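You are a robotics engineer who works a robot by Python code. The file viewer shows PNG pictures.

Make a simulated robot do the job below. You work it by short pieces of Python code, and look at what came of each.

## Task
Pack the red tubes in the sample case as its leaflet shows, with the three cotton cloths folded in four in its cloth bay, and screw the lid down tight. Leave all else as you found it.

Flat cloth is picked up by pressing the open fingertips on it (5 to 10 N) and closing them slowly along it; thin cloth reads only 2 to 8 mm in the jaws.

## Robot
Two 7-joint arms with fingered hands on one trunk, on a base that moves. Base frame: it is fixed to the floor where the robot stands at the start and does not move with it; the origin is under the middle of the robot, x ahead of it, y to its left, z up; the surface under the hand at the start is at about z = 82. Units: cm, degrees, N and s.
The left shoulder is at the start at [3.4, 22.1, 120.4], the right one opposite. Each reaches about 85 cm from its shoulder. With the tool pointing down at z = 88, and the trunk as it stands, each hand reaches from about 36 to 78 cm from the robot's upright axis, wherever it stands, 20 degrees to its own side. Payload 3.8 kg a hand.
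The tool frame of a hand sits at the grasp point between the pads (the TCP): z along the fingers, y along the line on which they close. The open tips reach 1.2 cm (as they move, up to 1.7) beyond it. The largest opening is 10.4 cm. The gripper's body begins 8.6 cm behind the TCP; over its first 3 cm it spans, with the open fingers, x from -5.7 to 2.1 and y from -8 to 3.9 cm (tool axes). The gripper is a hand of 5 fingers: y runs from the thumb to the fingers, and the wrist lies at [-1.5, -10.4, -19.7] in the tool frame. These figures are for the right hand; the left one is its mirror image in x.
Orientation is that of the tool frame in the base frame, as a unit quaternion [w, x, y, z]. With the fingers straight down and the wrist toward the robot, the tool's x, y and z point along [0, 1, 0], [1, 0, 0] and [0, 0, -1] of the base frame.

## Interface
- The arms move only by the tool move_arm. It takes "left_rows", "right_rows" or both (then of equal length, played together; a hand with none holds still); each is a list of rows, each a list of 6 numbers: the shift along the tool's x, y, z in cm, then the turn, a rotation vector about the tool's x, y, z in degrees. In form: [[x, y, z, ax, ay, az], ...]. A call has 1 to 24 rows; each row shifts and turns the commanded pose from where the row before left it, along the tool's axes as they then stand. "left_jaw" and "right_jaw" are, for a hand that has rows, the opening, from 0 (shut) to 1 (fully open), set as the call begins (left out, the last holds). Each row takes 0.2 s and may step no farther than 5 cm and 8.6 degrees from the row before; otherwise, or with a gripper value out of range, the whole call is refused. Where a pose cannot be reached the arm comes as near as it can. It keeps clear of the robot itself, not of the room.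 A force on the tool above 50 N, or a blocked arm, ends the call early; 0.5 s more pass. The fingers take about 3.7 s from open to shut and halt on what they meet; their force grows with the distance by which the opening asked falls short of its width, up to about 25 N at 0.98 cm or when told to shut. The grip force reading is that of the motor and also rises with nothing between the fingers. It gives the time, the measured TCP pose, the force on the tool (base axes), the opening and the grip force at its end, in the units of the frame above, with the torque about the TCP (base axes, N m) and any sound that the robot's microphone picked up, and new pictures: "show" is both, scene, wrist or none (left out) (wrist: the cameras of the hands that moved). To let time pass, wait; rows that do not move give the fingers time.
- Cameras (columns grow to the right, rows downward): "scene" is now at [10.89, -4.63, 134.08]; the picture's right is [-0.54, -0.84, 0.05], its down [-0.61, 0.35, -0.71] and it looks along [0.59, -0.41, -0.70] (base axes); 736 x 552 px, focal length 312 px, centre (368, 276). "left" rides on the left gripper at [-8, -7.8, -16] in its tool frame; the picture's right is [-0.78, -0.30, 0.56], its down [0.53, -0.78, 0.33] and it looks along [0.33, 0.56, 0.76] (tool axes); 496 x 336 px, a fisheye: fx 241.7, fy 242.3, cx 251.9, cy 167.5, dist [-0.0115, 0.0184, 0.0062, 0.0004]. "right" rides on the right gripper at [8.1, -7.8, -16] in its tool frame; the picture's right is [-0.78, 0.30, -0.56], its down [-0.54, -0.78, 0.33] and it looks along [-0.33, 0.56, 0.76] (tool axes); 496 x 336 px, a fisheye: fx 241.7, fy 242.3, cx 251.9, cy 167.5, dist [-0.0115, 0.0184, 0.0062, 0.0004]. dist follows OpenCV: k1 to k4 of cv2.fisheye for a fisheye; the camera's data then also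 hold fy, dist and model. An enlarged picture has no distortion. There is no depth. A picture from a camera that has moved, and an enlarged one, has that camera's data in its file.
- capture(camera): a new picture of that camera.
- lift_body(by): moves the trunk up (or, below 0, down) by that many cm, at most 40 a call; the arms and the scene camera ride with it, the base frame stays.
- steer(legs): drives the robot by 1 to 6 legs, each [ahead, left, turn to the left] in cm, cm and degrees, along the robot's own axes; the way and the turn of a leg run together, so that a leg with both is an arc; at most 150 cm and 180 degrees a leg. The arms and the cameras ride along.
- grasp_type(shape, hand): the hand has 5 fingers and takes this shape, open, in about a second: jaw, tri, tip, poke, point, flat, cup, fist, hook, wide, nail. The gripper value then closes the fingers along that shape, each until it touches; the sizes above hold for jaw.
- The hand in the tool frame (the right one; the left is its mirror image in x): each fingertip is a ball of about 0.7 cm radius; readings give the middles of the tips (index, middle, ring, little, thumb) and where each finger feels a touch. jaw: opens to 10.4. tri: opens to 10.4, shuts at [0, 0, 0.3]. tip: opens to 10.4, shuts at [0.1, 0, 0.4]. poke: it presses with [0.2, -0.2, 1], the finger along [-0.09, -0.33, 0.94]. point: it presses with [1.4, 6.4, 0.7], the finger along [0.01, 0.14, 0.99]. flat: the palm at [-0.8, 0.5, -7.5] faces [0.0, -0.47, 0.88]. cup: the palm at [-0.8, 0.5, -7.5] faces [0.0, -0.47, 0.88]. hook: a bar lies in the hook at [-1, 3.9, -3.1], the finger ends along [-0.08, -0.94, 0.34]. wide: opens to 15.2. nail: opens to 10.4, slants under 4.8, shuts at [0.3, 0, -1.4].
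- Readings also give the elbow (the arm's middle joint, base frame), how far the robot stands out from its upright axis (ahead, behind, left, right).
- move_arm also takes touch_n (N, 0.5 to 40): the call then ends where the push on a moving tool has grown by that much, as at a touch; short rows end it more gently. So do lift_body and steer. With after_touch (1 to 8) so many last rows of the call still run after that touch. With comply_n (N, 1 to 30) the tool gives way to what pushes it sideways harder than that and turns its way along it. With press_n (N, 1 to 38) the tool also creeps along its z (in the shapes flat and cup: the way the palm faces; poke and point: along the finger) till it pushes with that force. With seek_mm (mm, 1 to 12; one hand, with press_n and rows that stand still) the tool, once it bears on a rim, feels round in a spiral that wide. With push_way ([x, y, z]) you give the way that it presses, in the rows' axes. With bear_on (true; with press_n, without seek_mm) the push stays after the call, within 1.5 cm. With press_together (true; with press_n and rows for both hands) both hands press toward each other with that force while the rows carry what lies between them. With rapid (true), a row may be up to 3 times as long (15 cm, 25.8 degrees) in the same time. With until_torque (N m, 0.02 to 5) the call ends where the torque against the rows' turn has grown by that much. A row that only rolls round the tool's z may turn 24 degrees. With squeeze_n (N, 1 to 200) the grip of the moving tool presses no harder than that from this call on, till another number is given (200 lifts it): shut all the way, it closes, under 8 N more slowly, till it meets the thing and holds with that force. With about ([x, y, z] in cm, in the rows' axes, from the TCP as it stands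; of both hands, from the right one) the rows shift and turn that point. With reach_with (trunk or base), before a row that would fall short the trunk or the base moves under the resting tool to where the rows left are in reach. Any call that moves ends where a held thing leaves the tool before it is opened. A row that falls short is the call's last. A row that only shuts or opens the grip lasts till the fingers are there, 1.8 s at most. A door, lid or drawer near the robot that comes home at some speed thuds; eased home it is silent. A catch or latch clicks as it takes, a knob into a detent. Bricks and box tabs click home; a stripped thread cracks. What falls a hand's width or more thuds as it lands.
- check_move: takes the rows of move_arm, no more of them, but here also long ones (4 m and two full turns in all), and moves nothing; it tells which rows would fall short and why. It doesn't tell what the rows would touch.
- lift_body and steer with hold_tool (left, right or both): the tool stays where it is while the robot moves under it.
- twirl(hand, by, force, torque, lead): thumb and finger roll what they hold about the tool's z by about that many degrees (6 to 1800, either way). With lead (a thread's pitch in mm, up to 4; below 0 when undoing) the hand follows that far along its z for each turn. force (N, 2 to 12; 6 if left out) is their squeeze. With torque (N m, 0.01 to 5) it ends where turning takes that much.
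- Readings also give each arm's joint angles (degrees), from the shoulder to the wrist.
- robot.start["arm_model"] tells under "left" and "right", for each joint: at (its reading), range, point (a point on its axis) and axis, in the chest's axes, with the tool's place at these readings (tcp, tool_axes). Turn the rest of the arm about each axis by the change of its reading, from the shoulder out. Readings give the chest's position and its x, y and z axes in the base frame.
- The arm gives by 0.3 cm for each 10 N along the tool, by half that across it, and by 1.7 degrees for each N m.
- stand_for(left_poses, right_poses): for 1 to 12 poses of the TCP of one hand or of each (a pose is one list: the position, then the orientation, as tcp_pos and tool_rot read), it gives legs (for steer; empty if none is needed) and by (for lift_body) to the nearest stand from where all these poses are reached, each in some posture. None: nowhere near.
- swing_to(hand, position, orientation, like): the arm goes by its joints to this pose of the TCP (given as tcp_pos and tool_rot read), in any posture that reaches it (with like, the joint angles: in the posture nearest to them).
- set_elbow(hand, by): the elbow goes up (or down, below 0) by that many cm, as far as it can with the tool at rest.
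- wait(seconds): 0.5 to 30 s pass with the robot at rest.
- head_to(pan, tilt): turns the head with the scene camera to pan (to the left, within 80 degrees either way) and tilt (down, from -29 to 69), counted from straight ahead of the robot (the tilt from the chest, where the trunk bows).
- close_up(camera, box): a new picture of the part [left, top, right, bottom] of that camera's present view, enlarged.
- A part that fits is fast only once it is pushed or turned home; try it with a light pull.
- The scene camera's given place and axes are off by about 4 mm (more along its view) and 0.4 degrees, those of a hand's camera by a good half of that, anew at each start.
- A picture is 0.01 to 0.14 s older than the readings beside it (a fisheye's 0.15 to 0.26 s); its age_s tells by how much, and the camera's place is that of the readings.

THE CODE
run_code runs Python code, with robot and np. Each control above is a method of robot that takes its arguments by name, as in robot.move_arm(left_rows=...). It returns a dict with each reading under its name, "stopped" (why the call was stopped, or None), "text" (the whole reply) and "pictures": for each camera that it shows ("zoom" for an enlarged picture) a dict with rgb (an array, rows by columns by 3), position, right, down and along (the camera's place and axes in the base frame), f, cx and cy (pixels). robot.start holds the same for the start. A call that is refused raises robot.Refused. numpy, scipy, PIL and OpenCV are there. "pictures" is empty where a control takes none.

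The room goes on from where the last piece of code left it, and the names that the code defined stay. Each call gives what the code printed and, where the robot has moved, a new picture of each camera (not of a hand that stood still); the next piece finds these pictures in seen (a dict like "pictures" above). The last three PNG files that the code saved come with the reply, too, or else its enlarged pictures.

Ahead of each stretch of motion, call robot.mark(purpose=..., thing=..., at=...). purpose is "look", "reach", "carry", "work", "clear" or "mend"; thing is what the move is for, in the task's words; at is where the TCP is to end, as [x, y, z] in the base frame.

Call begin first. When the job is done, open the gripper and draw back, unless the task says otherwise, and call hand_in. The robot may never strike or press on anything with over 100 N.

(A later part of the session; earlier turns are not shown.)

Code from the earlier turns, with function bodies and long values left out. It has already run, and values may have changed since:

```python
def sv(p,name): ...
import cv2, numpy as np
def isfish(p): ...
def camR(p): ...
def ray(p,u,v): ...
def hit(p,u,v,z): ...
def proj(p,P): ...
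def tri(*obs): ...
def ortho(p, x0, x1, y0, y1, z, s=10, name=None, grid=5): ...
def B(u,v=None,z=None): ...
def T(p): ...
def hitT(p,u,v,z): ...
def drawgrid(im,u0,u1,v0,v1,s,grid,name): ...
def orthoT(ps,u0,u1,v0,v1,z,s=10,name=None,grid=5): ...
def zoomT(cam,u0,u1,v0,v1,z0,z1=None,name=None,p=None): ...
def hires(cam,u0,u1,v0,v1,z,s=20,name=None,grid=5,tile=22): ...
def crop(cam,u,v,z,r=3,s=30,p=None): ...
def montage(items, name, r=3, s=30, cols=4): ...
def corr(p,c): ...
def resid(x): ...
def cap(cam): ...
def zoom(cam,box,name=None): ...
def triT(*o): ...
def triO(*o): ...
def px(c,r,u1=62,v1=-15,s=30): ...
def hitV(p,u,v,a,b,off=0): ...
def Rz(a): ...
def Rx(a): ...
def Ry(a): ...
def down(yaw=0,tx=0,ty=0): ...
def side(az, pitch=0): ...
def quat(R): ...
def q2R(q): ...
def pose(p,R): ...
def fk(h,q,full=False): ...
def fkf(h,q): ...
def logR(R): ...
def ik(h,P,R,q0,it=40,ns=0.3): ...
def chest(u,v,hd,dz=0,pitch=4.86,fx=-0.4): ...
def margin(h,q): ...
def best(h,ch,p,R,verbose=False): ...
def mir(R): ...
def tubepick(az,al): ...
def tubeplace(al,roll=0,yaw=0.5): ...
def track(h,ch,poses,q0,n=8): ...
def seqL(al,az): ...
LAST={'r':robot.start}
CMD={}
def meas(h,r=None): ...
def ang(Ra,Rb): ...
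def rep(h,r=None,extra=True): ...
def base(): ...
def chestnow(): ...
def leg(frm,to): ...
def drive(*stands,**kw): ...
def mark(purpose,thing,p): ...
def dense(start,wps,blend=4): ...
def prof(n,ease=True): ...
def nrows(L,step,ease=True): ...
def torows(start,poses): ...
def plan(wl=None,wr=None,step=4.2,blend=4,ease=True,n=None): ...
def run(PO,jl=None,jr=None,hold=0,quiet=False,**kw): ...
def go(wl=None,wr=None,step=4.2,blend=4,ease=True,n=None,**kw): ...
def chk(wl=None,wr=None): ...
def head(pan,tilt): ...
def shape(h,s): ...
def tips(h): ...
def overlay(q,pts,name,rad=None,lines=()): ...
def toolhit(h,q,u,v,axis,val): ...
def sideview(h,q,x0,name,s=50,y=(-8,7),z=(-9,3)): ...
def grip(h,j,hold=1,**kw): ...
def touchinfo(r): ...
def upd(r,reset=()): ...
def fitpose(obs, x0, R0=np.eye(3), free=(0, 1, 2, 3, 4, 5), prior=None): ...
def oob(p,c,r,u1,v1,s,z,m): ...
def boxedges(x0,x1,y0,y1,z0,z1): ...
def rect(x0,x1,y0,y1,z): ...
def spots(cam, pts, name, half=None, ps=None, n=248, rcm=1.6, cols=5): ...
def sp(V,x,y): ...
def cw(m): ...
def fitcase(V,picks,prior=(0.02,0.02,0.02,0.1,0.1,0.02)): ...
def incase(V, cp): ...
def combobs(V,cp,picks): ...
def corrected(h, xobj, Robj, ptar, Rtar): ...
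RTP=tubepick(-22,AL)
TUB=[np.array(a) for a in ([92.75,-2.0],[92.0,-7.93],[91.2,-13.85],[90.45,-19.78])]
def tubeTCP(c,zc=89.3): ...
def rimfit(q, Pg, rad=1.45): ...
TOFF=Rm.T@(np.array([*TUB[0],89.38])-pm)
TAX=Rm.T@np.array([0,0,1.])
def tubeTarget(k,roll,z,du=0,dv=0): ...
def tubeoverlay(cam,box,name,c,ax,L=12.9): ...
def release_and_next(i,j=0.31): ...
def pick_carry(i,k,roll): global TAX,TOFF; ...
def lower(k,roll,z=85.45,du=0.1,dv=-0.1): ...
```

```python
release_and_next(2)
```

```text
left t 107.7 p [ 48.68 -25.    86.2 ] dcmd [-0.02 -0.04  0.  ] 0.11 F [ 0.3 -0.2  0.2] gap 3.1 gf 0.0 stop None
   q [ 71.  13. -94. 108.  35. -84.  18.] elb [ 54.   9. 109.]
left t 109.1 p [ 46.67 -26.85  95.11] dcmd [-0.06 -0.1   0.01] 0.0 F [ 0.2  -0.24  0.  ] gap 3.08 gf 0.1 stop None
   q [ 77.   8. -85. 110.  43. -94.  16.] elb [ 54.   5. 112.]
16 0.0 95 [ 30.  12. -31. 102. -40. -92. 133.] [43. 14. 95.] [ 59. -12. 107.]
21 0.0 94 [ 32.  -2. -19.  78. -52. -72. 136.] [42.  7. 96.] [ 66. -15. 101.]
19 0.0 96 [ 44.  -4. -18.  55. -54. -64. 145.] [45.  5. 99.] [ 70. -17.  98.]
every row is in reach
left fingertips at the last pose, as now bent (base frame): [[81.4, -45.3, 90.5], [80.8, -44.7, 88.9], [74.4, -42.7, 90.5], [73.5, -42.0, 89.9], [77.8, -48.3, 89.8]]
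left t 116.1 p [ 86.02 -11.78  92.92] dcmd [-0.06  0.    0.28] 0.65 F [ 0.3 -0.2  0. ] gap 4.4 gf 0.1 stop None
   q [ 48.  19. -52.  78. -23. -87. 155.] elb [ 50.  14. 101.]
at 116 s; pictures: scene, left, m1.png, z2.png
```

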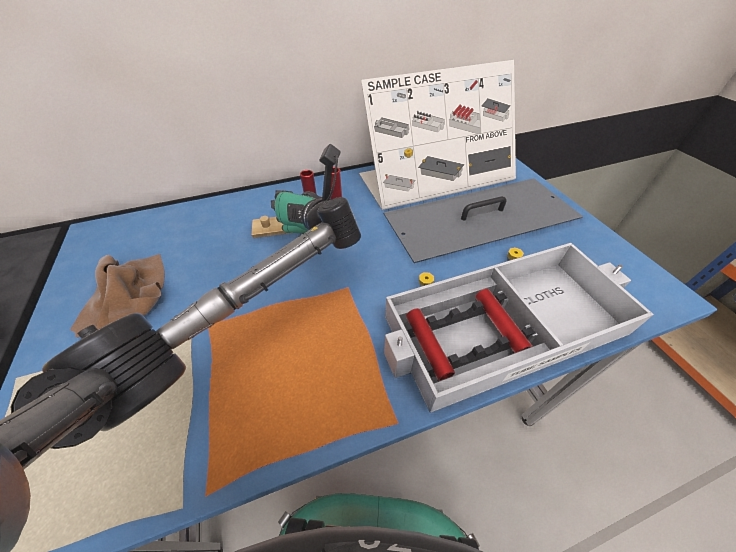

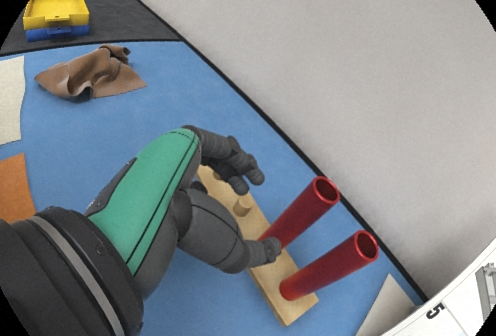

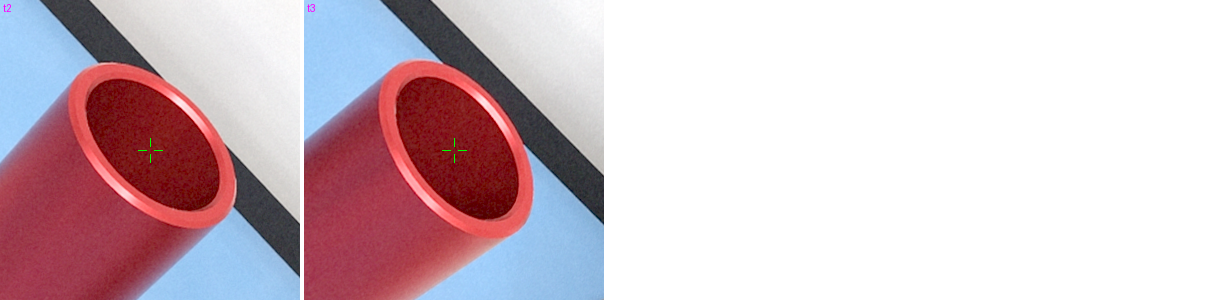

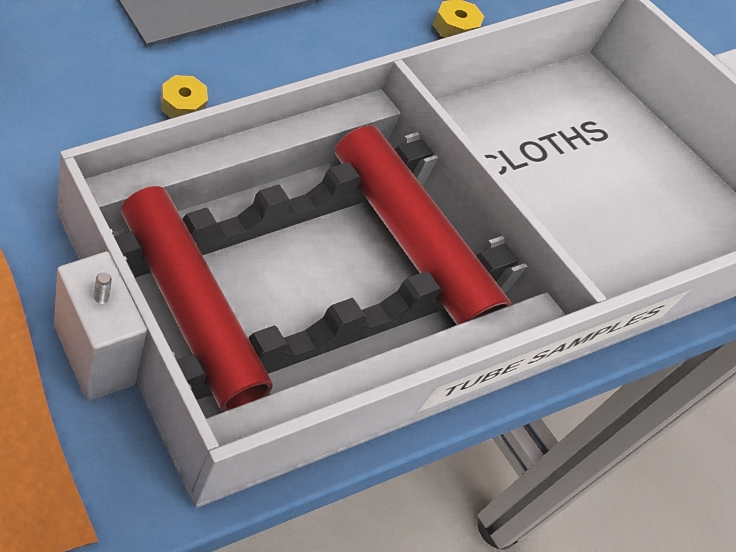

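```python
CMD['left']=meas('left')
pick_carry(2,2,-12)
```

```text
left t 119.2 p [ 90.94 -13.73  89.63] dcmd [ 0.05 -0.   -0.01] 0.26 F [ 0.17 -0.15  0.  ] gap 4.4 gf 0.0 stop None
   q [ 54.  11. -52.  55. -24. -75. 158.] elb [ 51.   9. 103.]
left t 120.8 p [ 90.93 -13.7   89.6 ] dcmd [ 0.04  0.03 -0.04] 0.32 F [ 0.24 -0.33  0.  ] gap 2.52 gf 12.3 stop None
   q [ 54.  11. -52.  55. -24. -75. 158.] elb [ 51.   9. 103.]
[('left_touch', [[-0.8, 1.6, 0.29], [0.83, 1.57, 0.47], None, None, [-0.09, -1.41, 0.35]])]
17 0.0 100 [ 45.  -2. -20.  64. -48. -71. 137.] [ 46.   5. 100.] [ 70. -17. 104.]
21 0.0 96 [ 32.  -2. -19.  88. -50. -79. 128.] [42.  8. 96.] [ 64. -14. 107.]
22 0.0 93 [ 53.  18. -68. 118.  14. -72.  11.] [ 51.  13. 102.] [ 43. -17. 113.]
27 0.0 101 [ 52.  12. -75. 111.   7. -70.  16.] [ 49.  10. 101.] [ 40. -20. 109.]
33 0.0 100 [ 49.  12. -76. 110.   5. -67.  16.] [ 49.  11. 100.] [ 40. -20. 107.]
35 0.0 98 [ 43.  12. -76. 105.  -1. -61.  16.] [46. 12. 98.] [ 40. -20. 102.]
every row is in reach
left fingertips at the last pose, as now bent (base frame): [[31.0, -51.6, 86.1], [32.5, -52.0, 87.1], [32.3, -47.6, 92.7], [33.0, -47.7, 93.7], [33.1, -48.3, 85.8]]
left t 127.5 p [ 48.57 -34.3   91.4 ] dcmd [-0.05  0.04  0.09] 0.51 F [ 0.22 -0.56 -0.7 ] gap 2.48 gf 12.3 stop None
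   q [ 77.  14. -98. 110.  14. -63.  43.] elb [ 55.   9. 111.]
[('left_touch', [[-0.81, 1.52, 0.33], [0.69, 1.51, 0.52], None, None, [-0.02, -1.36, 0.32]])]
[ 48.69 -34.33  91.09] [-1.   -0.    0.01]
at 128 s; pictures: scene, left, z1.png, z2.png
```

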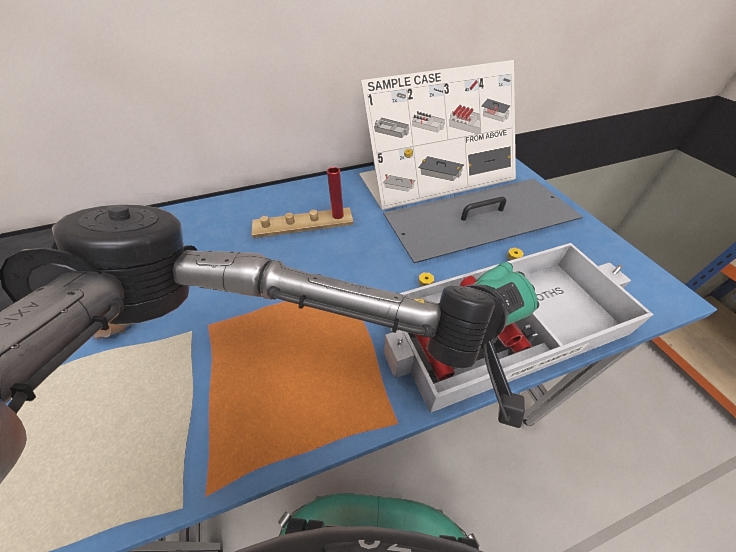

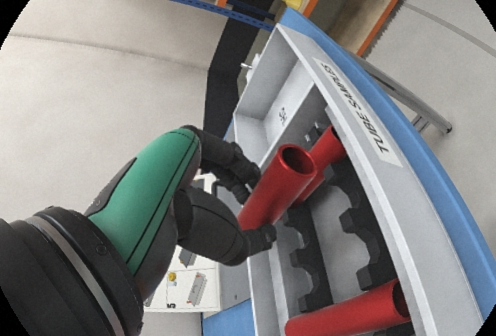

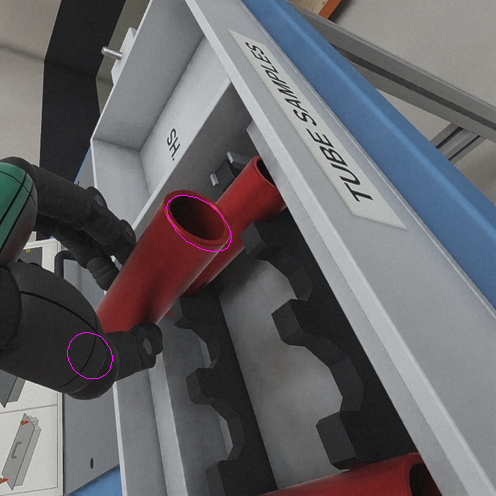

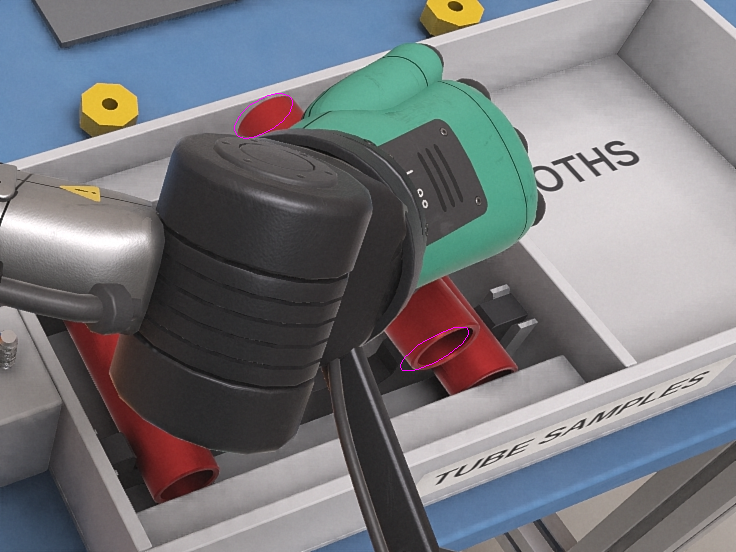

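```python
c=lower(2,-12,du=0.1,dv=0.03)
```

```text
left t 130.2 p [ 48.66 -34.13  85.91] dcmd [-0.06  0.04  0.15] 0.51 F [ 0.15 -0.37 -0.4 ] gap 2.48 gf 11.9 stop None
   q [  72.   14. -102.  105.    6.  -58.   46.] elb [ 54.   9. 108.]
[('left_touch', [[-0.79, 1.54, 0.3], [0.68, 1.51, 0.42], None, None, [-0.1, -1.38, 0.46]])]
[0.06, 0.02, 0.0]
[ 48.78 -34.16  85.6 ] [-1.   -0.    0.01]
at 130 s; pictures: scene, left, z2.png
```

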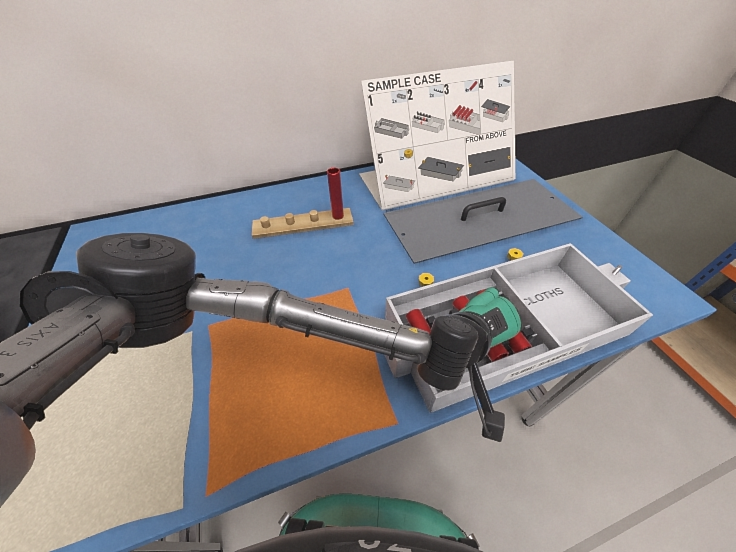

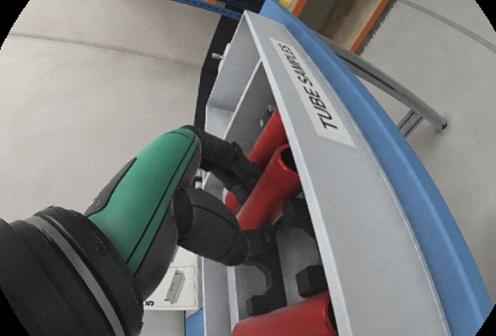

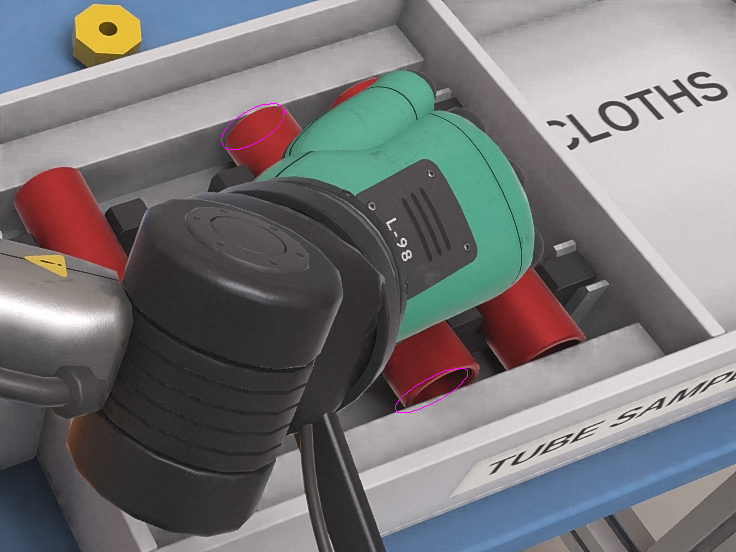

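```python
release_and_next(3,0.30)
```

```text
left t 131.5 p [ 48.68 -34.1   85.94] dcmd [-0.04  0.07  0.18] 0.51 F [ 0.24 -0.33  0.5 ] gap 3.05 gf 0.0 stop None
   q [  72.   14. -102.  105.    6.  -58.   46.] elb [ 54.   9. 108.]
left t 133.0 p [ 46.67 -33.    94.99] dcmd [-0.04  0.12  0.15] 0.51 F [ 1.13 -0.41  0.1 ] gap 3.08 gf 0.0 stop None
   q [ 79.  15. -96. 117.  17. -68.  42.] elb [ 56.   9. 112.]
20 0.0 94 [ 31.  -3. -28.  92. -52. -87. 131.] [41.  7. 95.] [ 58. -18. 107.]
17 0.0 95 [ 40.  -6. -25.  66. -53. -75. 143.] [43.  4. 98.] [ 65. -21. 101.]
13 0.0 99 [ 55. -10. -25.  36. -53. -66. 156.] [ 47.   1. 104.] [ 70. -23.  98.]
every row is in reach
left fingertips at the last pose, as now bent (base frame): [[78.5, -50.6, 90.2], [77.9, -50.0, 88.7], [71.6, -48.1, 90.2], [70.6, -47.3, 89.5], [74.9, -53.6, 89.5]]
left t 138.2 p [ 85.37 -17.64  92.62] dcmd [ 0.04  0.07 -0.02] 0.21 F [ 0.45 -0.58  0.1 ] gap 4.58 gf 0.1 stop None
   q [ 52.   8. -52.  66. -26. -86. 156.] elb [ 49.   8. 102.]
at 138 s; pictures: scene, left, m1.png, z2.png
```

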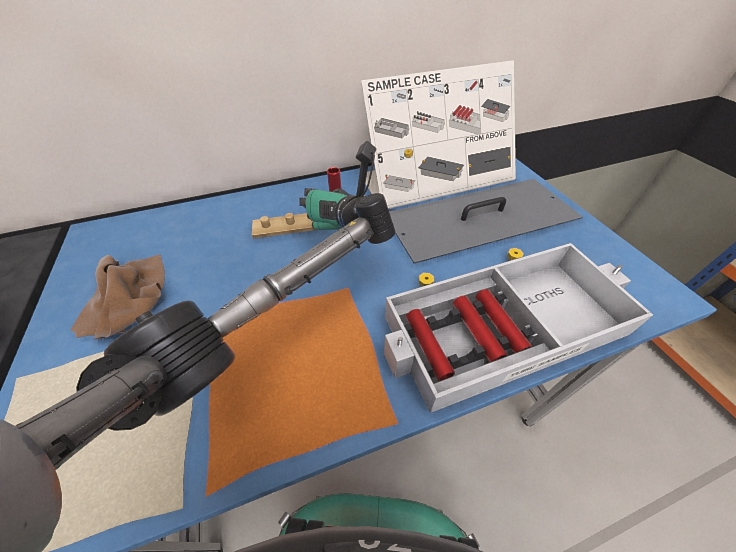

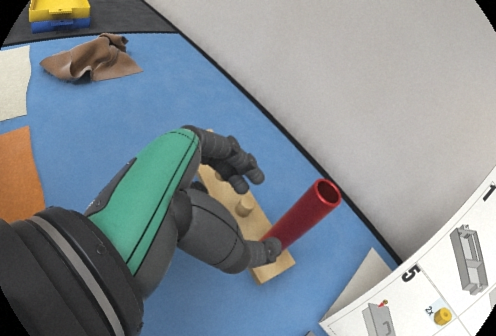

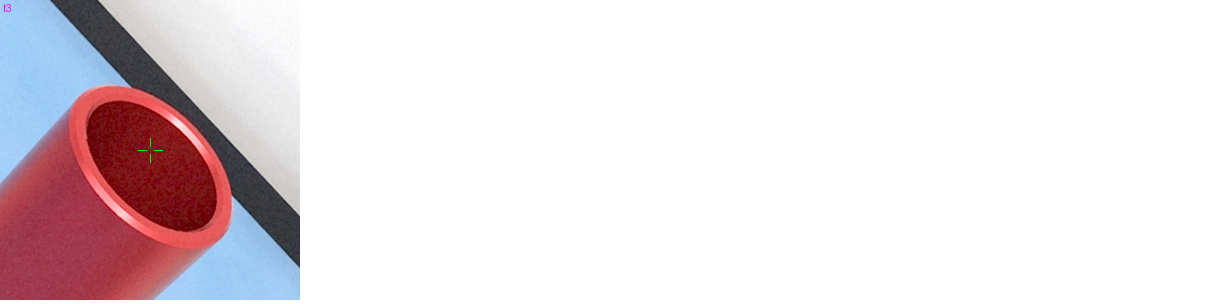

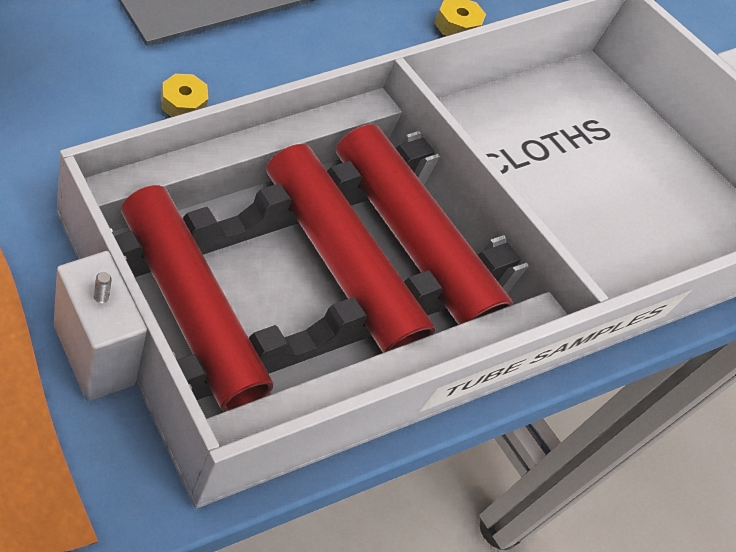

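```python
TUB[3]=TUB[3]+[-0.08,-0.08]
pick_carry(3,1,0)
```

```text
left t 141.0 p [ 90.11 -19.66  89.68] dcmd [0.04 0.07 0.04] 0.24 F [ 0.22 -0.02 -0.3 ] gap 4.58 gf 0.1 stop None
   q [ 61.  -2. -55.  37. -25. -72. 163.] elb [ 50.   3. 106.]
left t 142.7 p [ 90.07 -19.72  89.67] dcmd [0.01 0.02 0.03] 0.37 F [ 0.19 -0.46 -0.1 ] gap 2.5 gf 12.5 stop None
   q [ 61.  -2. -55.  36. -25. -72. 163.] elb [ 50.   3. 106.]
[('left_touch', [[-0.96, 1.45, 0.32], [0.77, 1.4, 0.49], None, None, [-0.03, -1.53, 0.15]])]
11 0.0 104 [ 54.  -7. -28.  49. -47. -73. 146.] [ 48.   2. 104.] [ 70. -23. 104.]
16 0.0 98 [ 39.  -5. -26.  78. -51. -82. 134.] [43.  5. 98.] [ 63. -20. 107.]
20 0.0 94 [ 55.  19. -67. 121.  23. -85.   5.] [ 52.  13. 103.] [ 43. -16. 115.]
23 0.0 103 [ 62.  16. -80. 116.  21. -80.  17.] [ 53.  10. 105.] [ 40. -19. 111.]
28 0.0 105 [ 62.  16. -83. 114.  19. -77.  19.] [ 53.  11. 105.] [ 40. -19. 109.]
30 0.0 102 [ 54.  16. -84. 110.  12. -72.  17.] [ 51.  12. 102.] [ 40. -19. 104.]
every row is in reach
left fingertips at the last pose, as now bent (base frame): [[32.8, -46.9, 85.6], [34.2, -47.6, 86.6], [33.5, -44.5, 92.9], [34.1, -44.6, 94.0], [35.0, -43.6, 86.1]]
left t 149.6 p [ 48.54 -29.58  91.51] dcmd [0.03 0.06 0.18] 0.23 F [ 0.35 -0.61 -0.3 ] gap 2.3 gf 12.5 stop None
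   q [ 80.  16. -97. 115.  27. -71.  33.] elb [ 56.   9. 112.]
[('left_touch', [[-0.91, 1.31, 0.32], [0.77, 1.34, 0.48], None, None, [0.02, -1.64, 0.31]])]
[ 48.73 -29.56  91.18] [-1.  0.  0.]
at 150 s; pictures: scene, left, z1.png, z2.png
```

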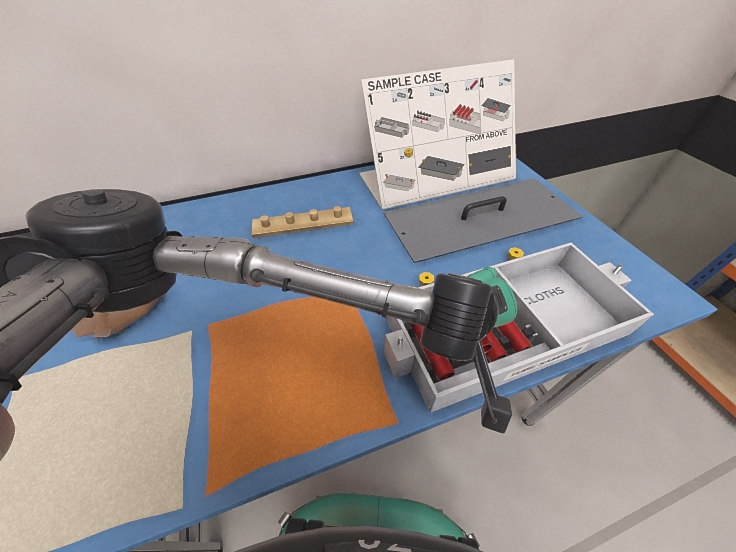

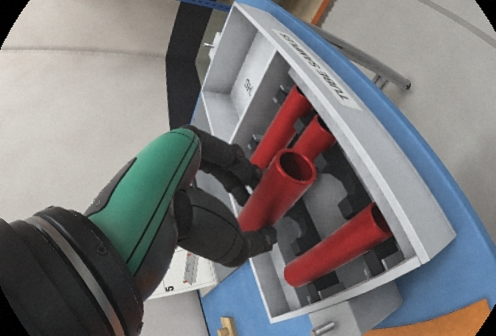

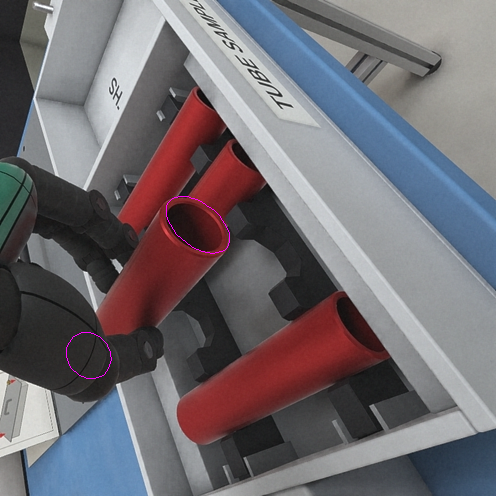

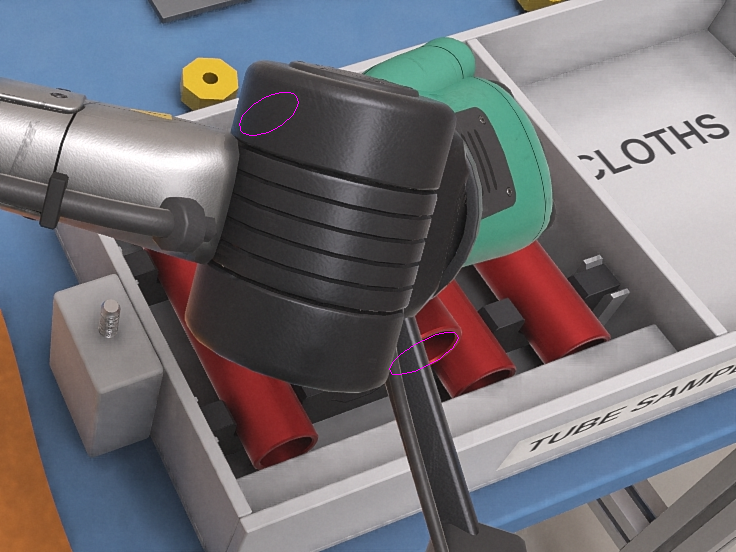

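```python
c=lower(1,0,z=85.7,du=0.08,dv=-0.17)
```

```text
left t 152.3 p [ 48.56 -29.61  86.15] dcmd [-0.03  0.05  0.12] 0.23 F [ 0.46 -0.35 -0.5 ] gap 2.27 gf 12.0 stop None
   q [  74.   16. -101.  110.   20.  -67.   35.] elb [ 55.  10. 110.]
[('left_touch', [[-0.93, 1.31, 0.3], [0.67, 1.42, 0.49], None, None, [0.01, -1.64, 0.3]])]
[0.11, 0.04, 0.03]
[ 48.75 -29.6   85.82] [-1.  0.  0.]
at 152 s; pictures: scene, left, z2.png
```

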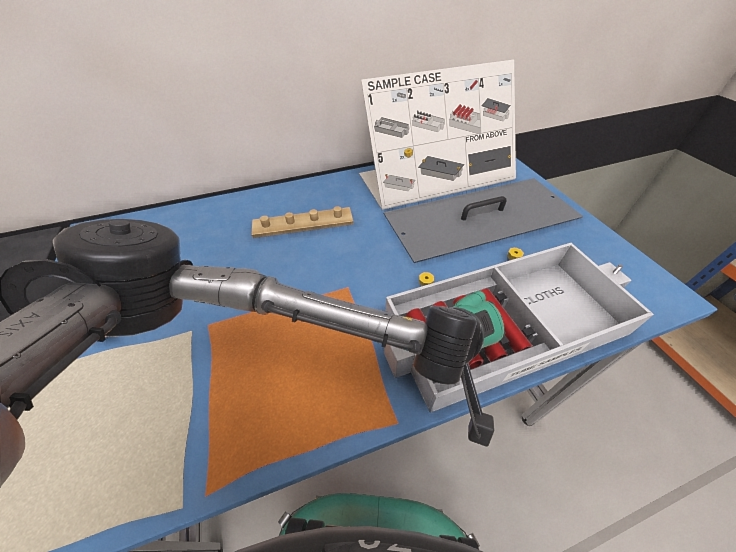

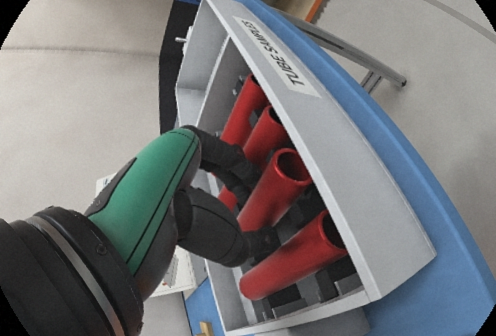

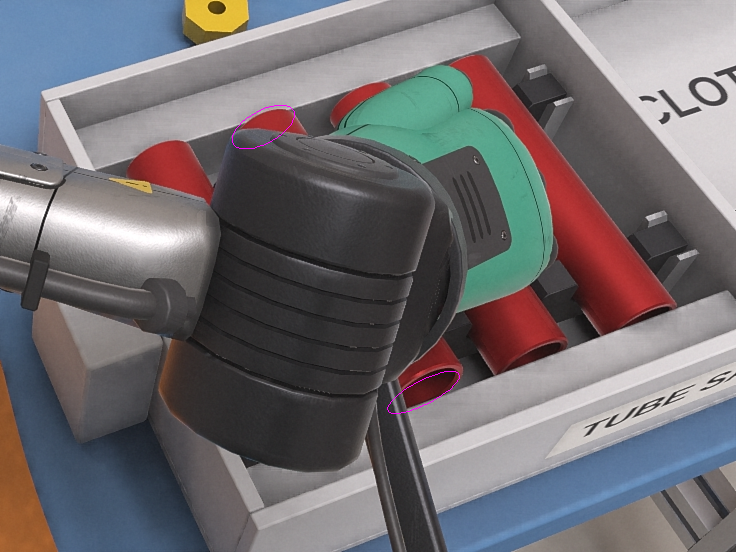

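```python
release_and_next(None,0.29)
def dl(h,yaw=0,tx=0,ty=0):
    # down pose given for the right hand; mirrored for the left
    R=down(yaw,tx,ty); return R if h=='right' else mir(R)
print(dl('right',10,0,0).round(2)); print(down(0,30).round(2)); print(down(0,0,10).round(2))
```

```text
left t 153.6 p [ 48.58 -29.58  86.21] dcmd [-0.01  0.09  0.18] 0.31 F [0.3  0.87 1.4 ] gap 2.92 gf 0.0 stop None
   q [  74.   16. -101.  110.   20.  -67.   35.] elb [ 55.  10. 110.]
left t 155.2 p [ 46.57 -29.58  95.36] dcmd [-0.03  0.11  0.14] 0.32 F [ 0.43 -0.26  0.1 ] gap 2.95 gf 0.0 stop None
   q [ 82.  15. -93. 118.  31. -77.  33.] elb [ 56.   8. 114.]
[[-0.17  0.98  0.  ]
 [ 0.98  0.17  0.  ]
 [ 0.    0.   -1.  ]]
[[ 0.    0.87 -0.5 ]
 [ 1.    0.    0.  ]
 [ 0.   -0.5  -0.87]]
[[ 0.    1.    0.  ]
 [ 0.98  0.    0.17]
 [ 0.17  0.   -0.98]]
at 155 s; pictures: scene, left, z2.png
```

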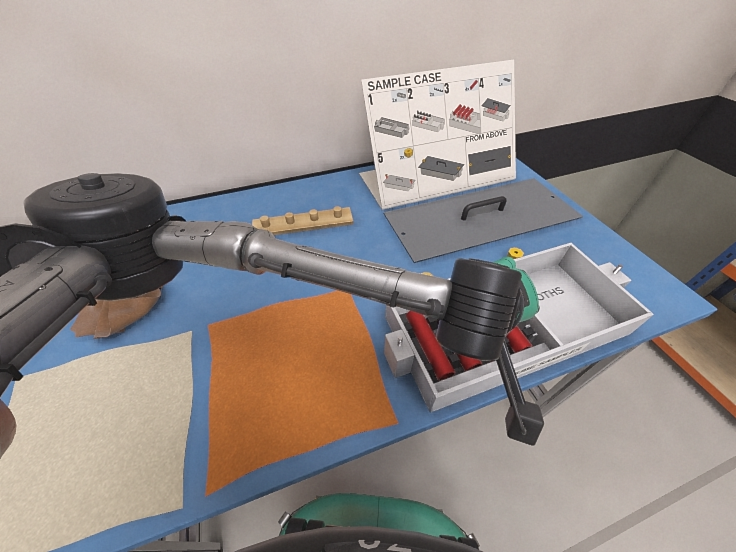

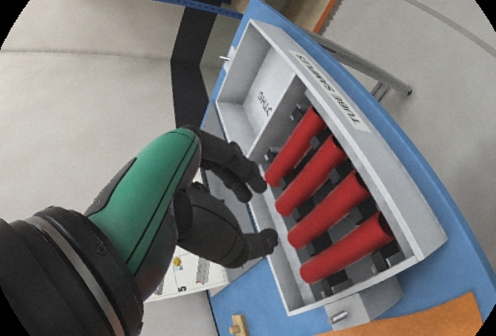

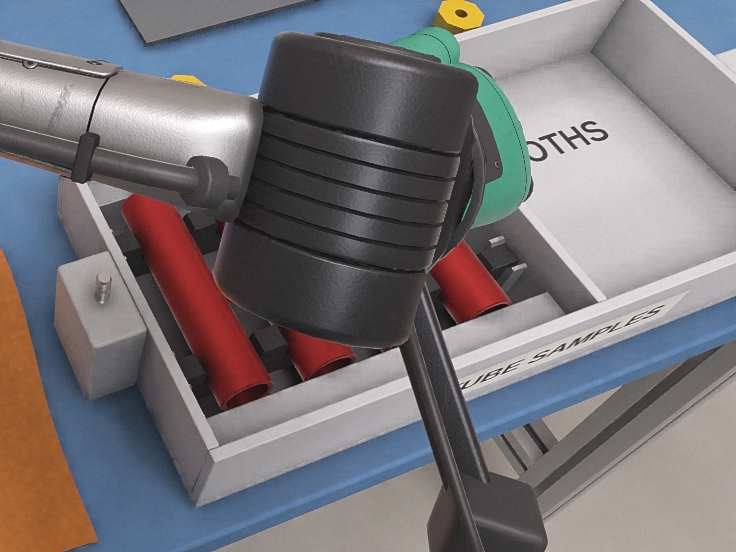

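```python
qL=LAST['r']['left_joint angles']; qR=LAST['r']['right_joint angles']
def foldseq(h,vc,half=11.6):
    s=1 if h=='left' else -1; v=vc+s*half
    return [([53.5,v,88],dl(h,10,0,4)),([53.5,v,83],dl(h,10,0,4)),([52,v,96],dl(h,10,0,4)),([65,v,84],dl(h,10,28,4))]
for stand in [(12,-2,0),(10,-8,0),(10,-6,-8),(14,-5,0)]:
    print(stand); ch=chest(*stand)
    for h,q in (('left',qL),('right',qR)):
        sq=foldseq(h,-1.8)
        if h=='right': sq+=[([59,-1.8,83],down(90)),([59,-1.8,97],down(90)),([49,-58,100],down(90)),([49,-49,85],down(90,10))]
        for o in track(h,ch,sq,q,n=10): print(' ',h,round(o[0]),round(o[1],1),round(o[2]),o[3].round(),o[4].round(),o[5].round())
```

```text
(12, -2, 0)
  left 13 0.0 110 [ 58.  60. -77. 131.  32. -66.  68.] [ 30.  44. 111.] [ 44.  14. 108.]
  left 14 0.0 107 [ 47.  57. -74. 126.  24. -63.  67.] [ 28.  43. 107.] [ 44.  14. 103.]
  left 5 0.0 108 [ 59.  62. -64. 139.  43. -77.  65.] [ 29.  45. 112.] [ 42.  14. 116.]
  left 10 0.0 110 [ 69.  31. -75.  76.  67. -76.  36.] [ 40.  33. 110.] [ 65.  13. 106.]
  right 6 0.0 129 [-58. 138.  35. 130.  33. -46. 107.] [ 37. -42. 129.] [ 44. -18. 108.]
  right 0 0.2 126 [-66. 142.  34. 125.  23. -46. 115.] [ 39. -41. 126.] [ 44. -18. 103.]
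  right 2 0.0 127 [-43. 132.  38. 138.  50. -48.  96.] [ 33. -45. 133.] [ 42. -18. 116.]
  right 0 11.3 127 [-66. 147.  47.  80. 108. -46.  39.] [ 40. -38. 127.] [ 67. -24. 113.]
  right 0 14.8 127 [-66. 147.  50.  90. 142. -27. -65.] [ 40. -38. 127.] [ 63. -19. 113.]
  right 0 13.1 127 [-66. 147.  61.  94. 135. -42. -50.] [ 40. -38. 128.] [ 61. -14. 118.]
  right 2 0.0 122 [ -34.  101.   24.   61.  139.  -97. -115.] [ 22. -52. 124.] [ 50. -68. 120.]
  right 21 0.0 122 [ -42.  101.   16.   86.  131.  -63. -106.] [ 22. -53. 123.] [ 50. -56. 106.]
(10, -8, 0)
  left 13 0.0 111 [ 58.  69. -75. 128.  38. -57.  60.] [ 24.  40. 113.] [ 44.  14. 108.]
  left 17 0.0 110 [ 47.  66. -71. 123.  31. -53.  61.] [ 24.  40. 110.] [ 44.  14. 103.]
  left 8 0.0 111 [ 56.  73. -60. 136.  50. -67.  56.] [ 23.  41. 115.] [ 42.  14. 116.]
  left 13 0.0 110 [ 68.  35. -72.  71.  68. -76.  26.] [ 37.  29. 110.] [ 65.  13. 106.]
  right 0 0.2 127 [-66. 147.  46. 123.  39. -50. 107.] [ 38. -44. 127.] [ 44. -18. 108.]
  right 0 6.4 127 [-66. 147.  42. 119.  30. -48. 115.] [ 38. -44. 127.] [ 46. -20. 105.]
  right 0 4.6 127 [-53. 143.  50. 131.  54. -53.  99.] [ 36. -46. 132.] [ 42. -18. 116.]
  right 0 18.6 127 [-66. 147.  51.  75. 107. -48.  42.] [ 38. -44. 127.] [ 66. -30. 116.]
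  right 0 22.1 127 [-66. 147.  55.  85. 137. -28. -57.] [ 38. -44. 127.] [ 63. -25. 116.]
  right 0 20.7 127 [-66. 147.  65.  87. 134. -42. -47.] [ 38. -44. 128.] [ 62. -22. 121.]
  right 0 3.8 123 [ -32.   99.   27.   74.  136.  -91. -104.] [ 19. -59. 124.] [ 50. -68. 120.]
  right 18 0.0 123 [-48. 107.  21.  93. 133. -56. -99.] [ 23. -58. 124.] [ 50. -56. 106.]
(10, -6, -8)
  left 7 0.0 111 [ 56.  78. -76. 134.  34. -57.  70.] [ 28.  42. 115.] [ 44.  14. 108.]
  left 11 0.0 113 [ 44.  74. -71. 128.  26. -54.  71.] [ 28.  41. 113.] [ 44.  14. 103.]
  left 2 0.0 113 [ 52.  83. -57. 142.  48. -65.  64.] [ 26.  43. 117.] [ 42.  14. 116.]
  left 7 0.0 110 [ 63.  46. -68.  81.  67. -76.  32.] [ 39.  32. 110.] [ 65.  13. 106.]
  right 0 4.8 127 [-66. 147.  51. 118.  41. -47.  99.] [ 33. -46. 127.] [ 45. -20. 110.]
  right 0 10.4 127 [-66. 147.  46. 115.  32. -45. 108.] [ 33. -46. 127.] [ 46. -23. 107.]
  right 0 8.9 127 [-57. 147.  54. 126.  56. -50.  92.] [ 32. -45. 131.] [ 42. -18. 116.]
  right 0 24.5 127 [-66. 147.  54.  73. 107. -49.  39.] [ 33. -46. 127.] [ 63. -36. 118.]
  right 0 26.9 127 [-66. 147.  58.  84. 137. -31. -60.] [ 33. -46. 127.] [ 60. -30. 118.]
  right 0 25.7 127 [-66. 147.  67.  84. 136. -44. -52.] [ 33. -45. 128.] [ 60. -28. 123.]
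  right 0 10.9 126 [ -56.  117.   42.   60.  147.  -91. -113.] [ 21. -55. 126.] [ 50. -68. 120.]
  right 3 0.0 124 [ -63.  121.   33.   82.  142.  -58. -105.] [ 23. -55. 124.] [ 50. -56. 106.]
(14, -5, 0)
  left 8 0.0 110 [ 56.  68. -77. 135.  32. -62.  68.] [ 28.  43. 113.] [ 44.  14. 108.]
  left 9 0.0 109 [ 44.  65. -73. 130.  23. -59.  67.] [ 28.  42. 109.] [ 44.  14. 103.]
  left 0 0.0 110 [ 55.  71. -60. 144.  45. -73.  64.] [ 28.  44. 114.] [ 42.  14. 116.]
  left 5 0.0 109 [ 67.  38. -73.  84.  66. -77.  36.] [ 40.  33. 109.] [ 65.  13. 106.]
  right 3 0.0 128 [-61. 142.  40. 133.  33. -52. 112.] [ 41. -44. 128.] [ 44. -18. 108.]
  right 0 1.4 126 [-66. 147.  36. 127.  23. -51. 121.] [ 42. -42. 126.] [ 44. -18. 103.]
  right 0 0.2 126 [-47. 136.  44. 141.  49. -53. 102.] [ 37. -46. 133.] [ 42. -18. 116.]
  right 0 11.8 127 [-66. 147.  49.  84. 103. -46.  46.] [ 42. -41. 127.] [ 67. -24. 113.]
  right 0 16.1 127 [-66. 147.  52.  94. 135. -24. -55.] [ 42. -41. 127.] [ 63. -20. 113.]
  right 0 14.4 127 [-66. 147.  63.  97. 129. -39. -43.] [ 42. -41. 128.] [ 61. -16. 118.]
  right 2 0.0 118 [ -16.   87.   24.   75.  122. -101. -102.] [ 20. -56. 119.] [ 50. -68. 120.]
  right 15 0.0 113 [-13.  77.   6.  96. 103. -78. -91.] [ 18. -56. 113.] [ 50. -56. 106.]
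at 155 s; pictures: none, as the robot has not moved
```

```python
mark('reach','orange cloth',[53.5,9.8,83])
r=drive((9,-4,0))
r=head(0,48)
PSo=hires('scene',36,72,-20,16,82.2,s=22,name='o1.png',grid=2,tile=18)
print(meas('left')[0],meas('right')[0])
qn=np.array(LAST['r']['right_joint angles']); pc,Rc=chestnow()
qt,e,_=ik('right',Rc.T@(np.array([53.5,-13.4,93])-pc),Rc.T@dl('right',10,0,4),[58,60,-77,131,32,-66,68]); print(qt,e)
for f in np.linspace(0,1,9):
    P,Rr,pts_,_=fkf('right',qn+(qt-qn)*f); print((Rc@P+pc).round(1),(Rc@pts_[3]+pc).round(),(Rc@Rr[:,2]).round(2))
```

```text
base [ 9.1  -4.55  0.1 ] stop None
[ 47.98 -15.89  95.37] [ 45.58 -51.86  98.56]
[ 64.98  53.72 -73.52 127.22  40.06 -73.18  65.61] 1.2194511943703814e-14
[ 45.6 -51.8  98.6] [ 11. -48. 140.] [-0.01  0.   -1.  ]
[ 49.9 -49.3  97.9] [ 10. -51. 136.] [ 0.21  0.1  -0.97]
[ 53.6 -46.8  97.2] [ 10. -54. 131.] [ 0.36  0.15 -0.92]
[ 56.6 -43.7  96.3] [ 12. -55. 126.] [ 0.43  0.17 -0.88]
[ 58.8 -39.5  95. ] [ 14. -56. 121.] [ 0.44  0.18 -0.88]
[ 59.8 -33.8  93.6] [ 17. -55. 117.] [ 0.38  0.19 -0.9 ]
[ 59.4 -27.   92.7] [ 21. -54. 114.] [ 0.27  0.2  -0.94]
[ 57.3 -19.9  92.5] [ 26. -51. 112.] [ 0.13  0.17 -0.98]
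[ 53.5 -13.4  93. ] [ 30. -48. 111.] [-0.01  0.07 -1.  ]
at 158 s; pictures: scene, right, left, o1.png
```

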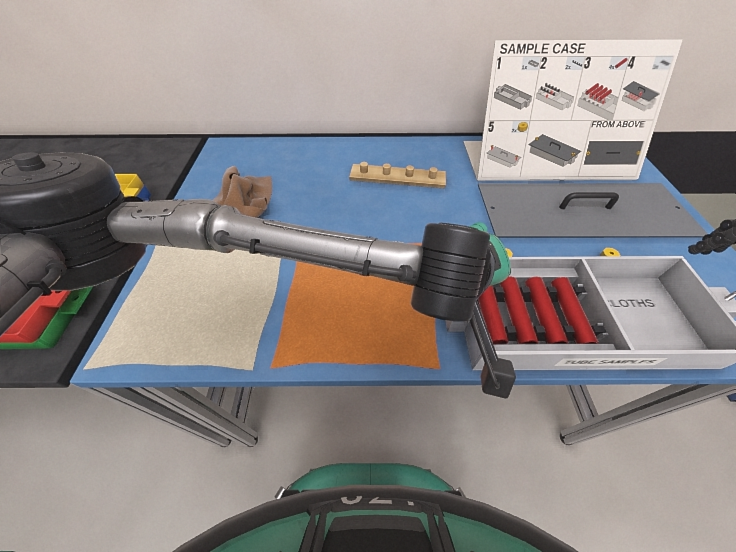

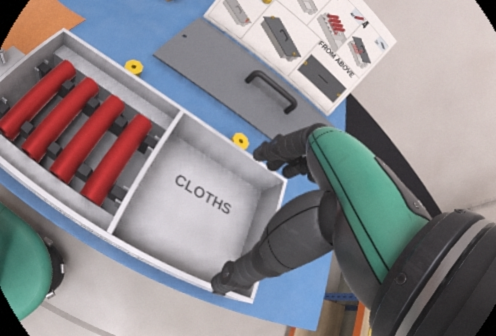

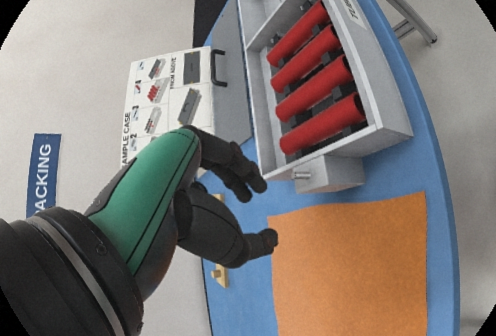

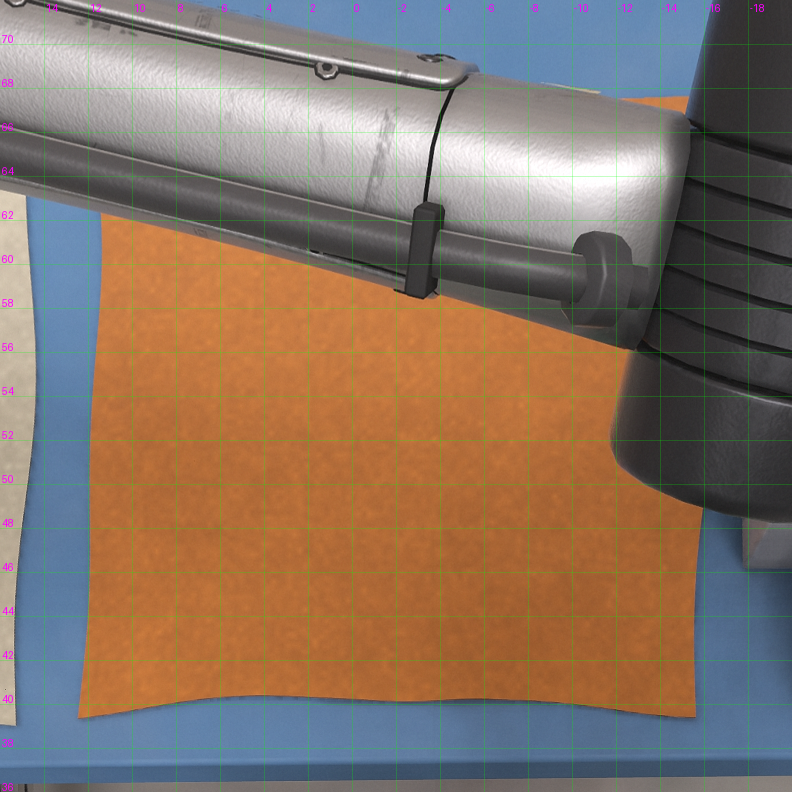

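```python
RL=dl('left',10,0,4); RR=dl('right',10,0,4)
r=go(wl=[([52,-2,96],None),([53.8,8.2,92],RL)][1:],jl=0.48)
shape('right','tri')
mark('reach','orange cloth',[53.8,-12.8,83])
ps=pose([53.8,-12.8,96],RR)
r=upd(robot.swing_to(hand='right',position=ps[:3],orientation=ps[3:],like=[float(a) for a in qt]),('right',)); rep('right')
r=go(wl=[([53.8,8.2,85.5],RL)],wr=[([53.8,-12.8,85.5],RR)],jr=0.48,step=2.0,hold=1)
print(r['left_fingertips'],r['right_fingertips'])
hires('left',36,72,-20,16,82.2,s=16,name='o1.png',grid=2,tile=18);hires('right',36,72,-20,16,82.2,s=16,name='o2.png',grid=2,tile=18);
```

```text
left t 160.8 p [53.78  8.19 92.06] dcmd [-0.02 -0.01  0.06] 0.2 F [ 0.39 -0.71  0.2 ] gap 4.75 gf 0.1 stop None
   q [ 68.  60. -78. 127.  42. -67.  64.] elb [ 28.  42. 113.]
right tri [[0.77, 5.84, 0.31], [-0.92, 5.83, 0.44], [-2.51, -0.76, -5.22], [-3.63, -0.89, -5.62], [-0.05, -5.94, 0.2]] 10.22
right t 164.7 p [ 53.78 -12.76  96.01] dcmd [0. 0. 0.] 0.0 F [-0.2 -0.3  0. ] gap 10.2 gf 0.0 stop None
   q [ 68.  52. -71. 128.  44. -77.  65.] elb [ 31. -48. 112.]
left t 166.8 p [53.76  8.12 85.49] dcmd [-0.04 -0.08 -0.01] 0.2 F [ 0.19 -0.46  0.1 ] gap 4.75 gf 0.0 stop None
   q [ 61.  57. -81. 122.  32. -61.  67.] elb [ 28.  41. 110.]
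right t 166.8 p [ 53.84 -12.9   85.45] dcmd [ 0.04 -0.1  -0.05] 0.15 F [-0.28 -0.11 -0.2 ] gap 4.97 gf 0.1 stop None
   q [ 58.  51. -79. 121.  30. -66.  68.] elb [ 30. -47. 109.]
[[-0.84, 3.17, 0.39], [0.86, 3.23, 0.43], [2.49, -0.67, -5.59], [3.56, -0.96, -6.16], [0.02, -3.32, 0.28]] [[0.91, 3.24, 0.43], [-0.91, 3.18, 0.31], [-2.58, -0.74, -5.53], [-3.68, -0.8, -6.21], [0.04, -3.32, 0.34]]
at 167 s; pictures: scene, right, left, o1.png, o2.png
```

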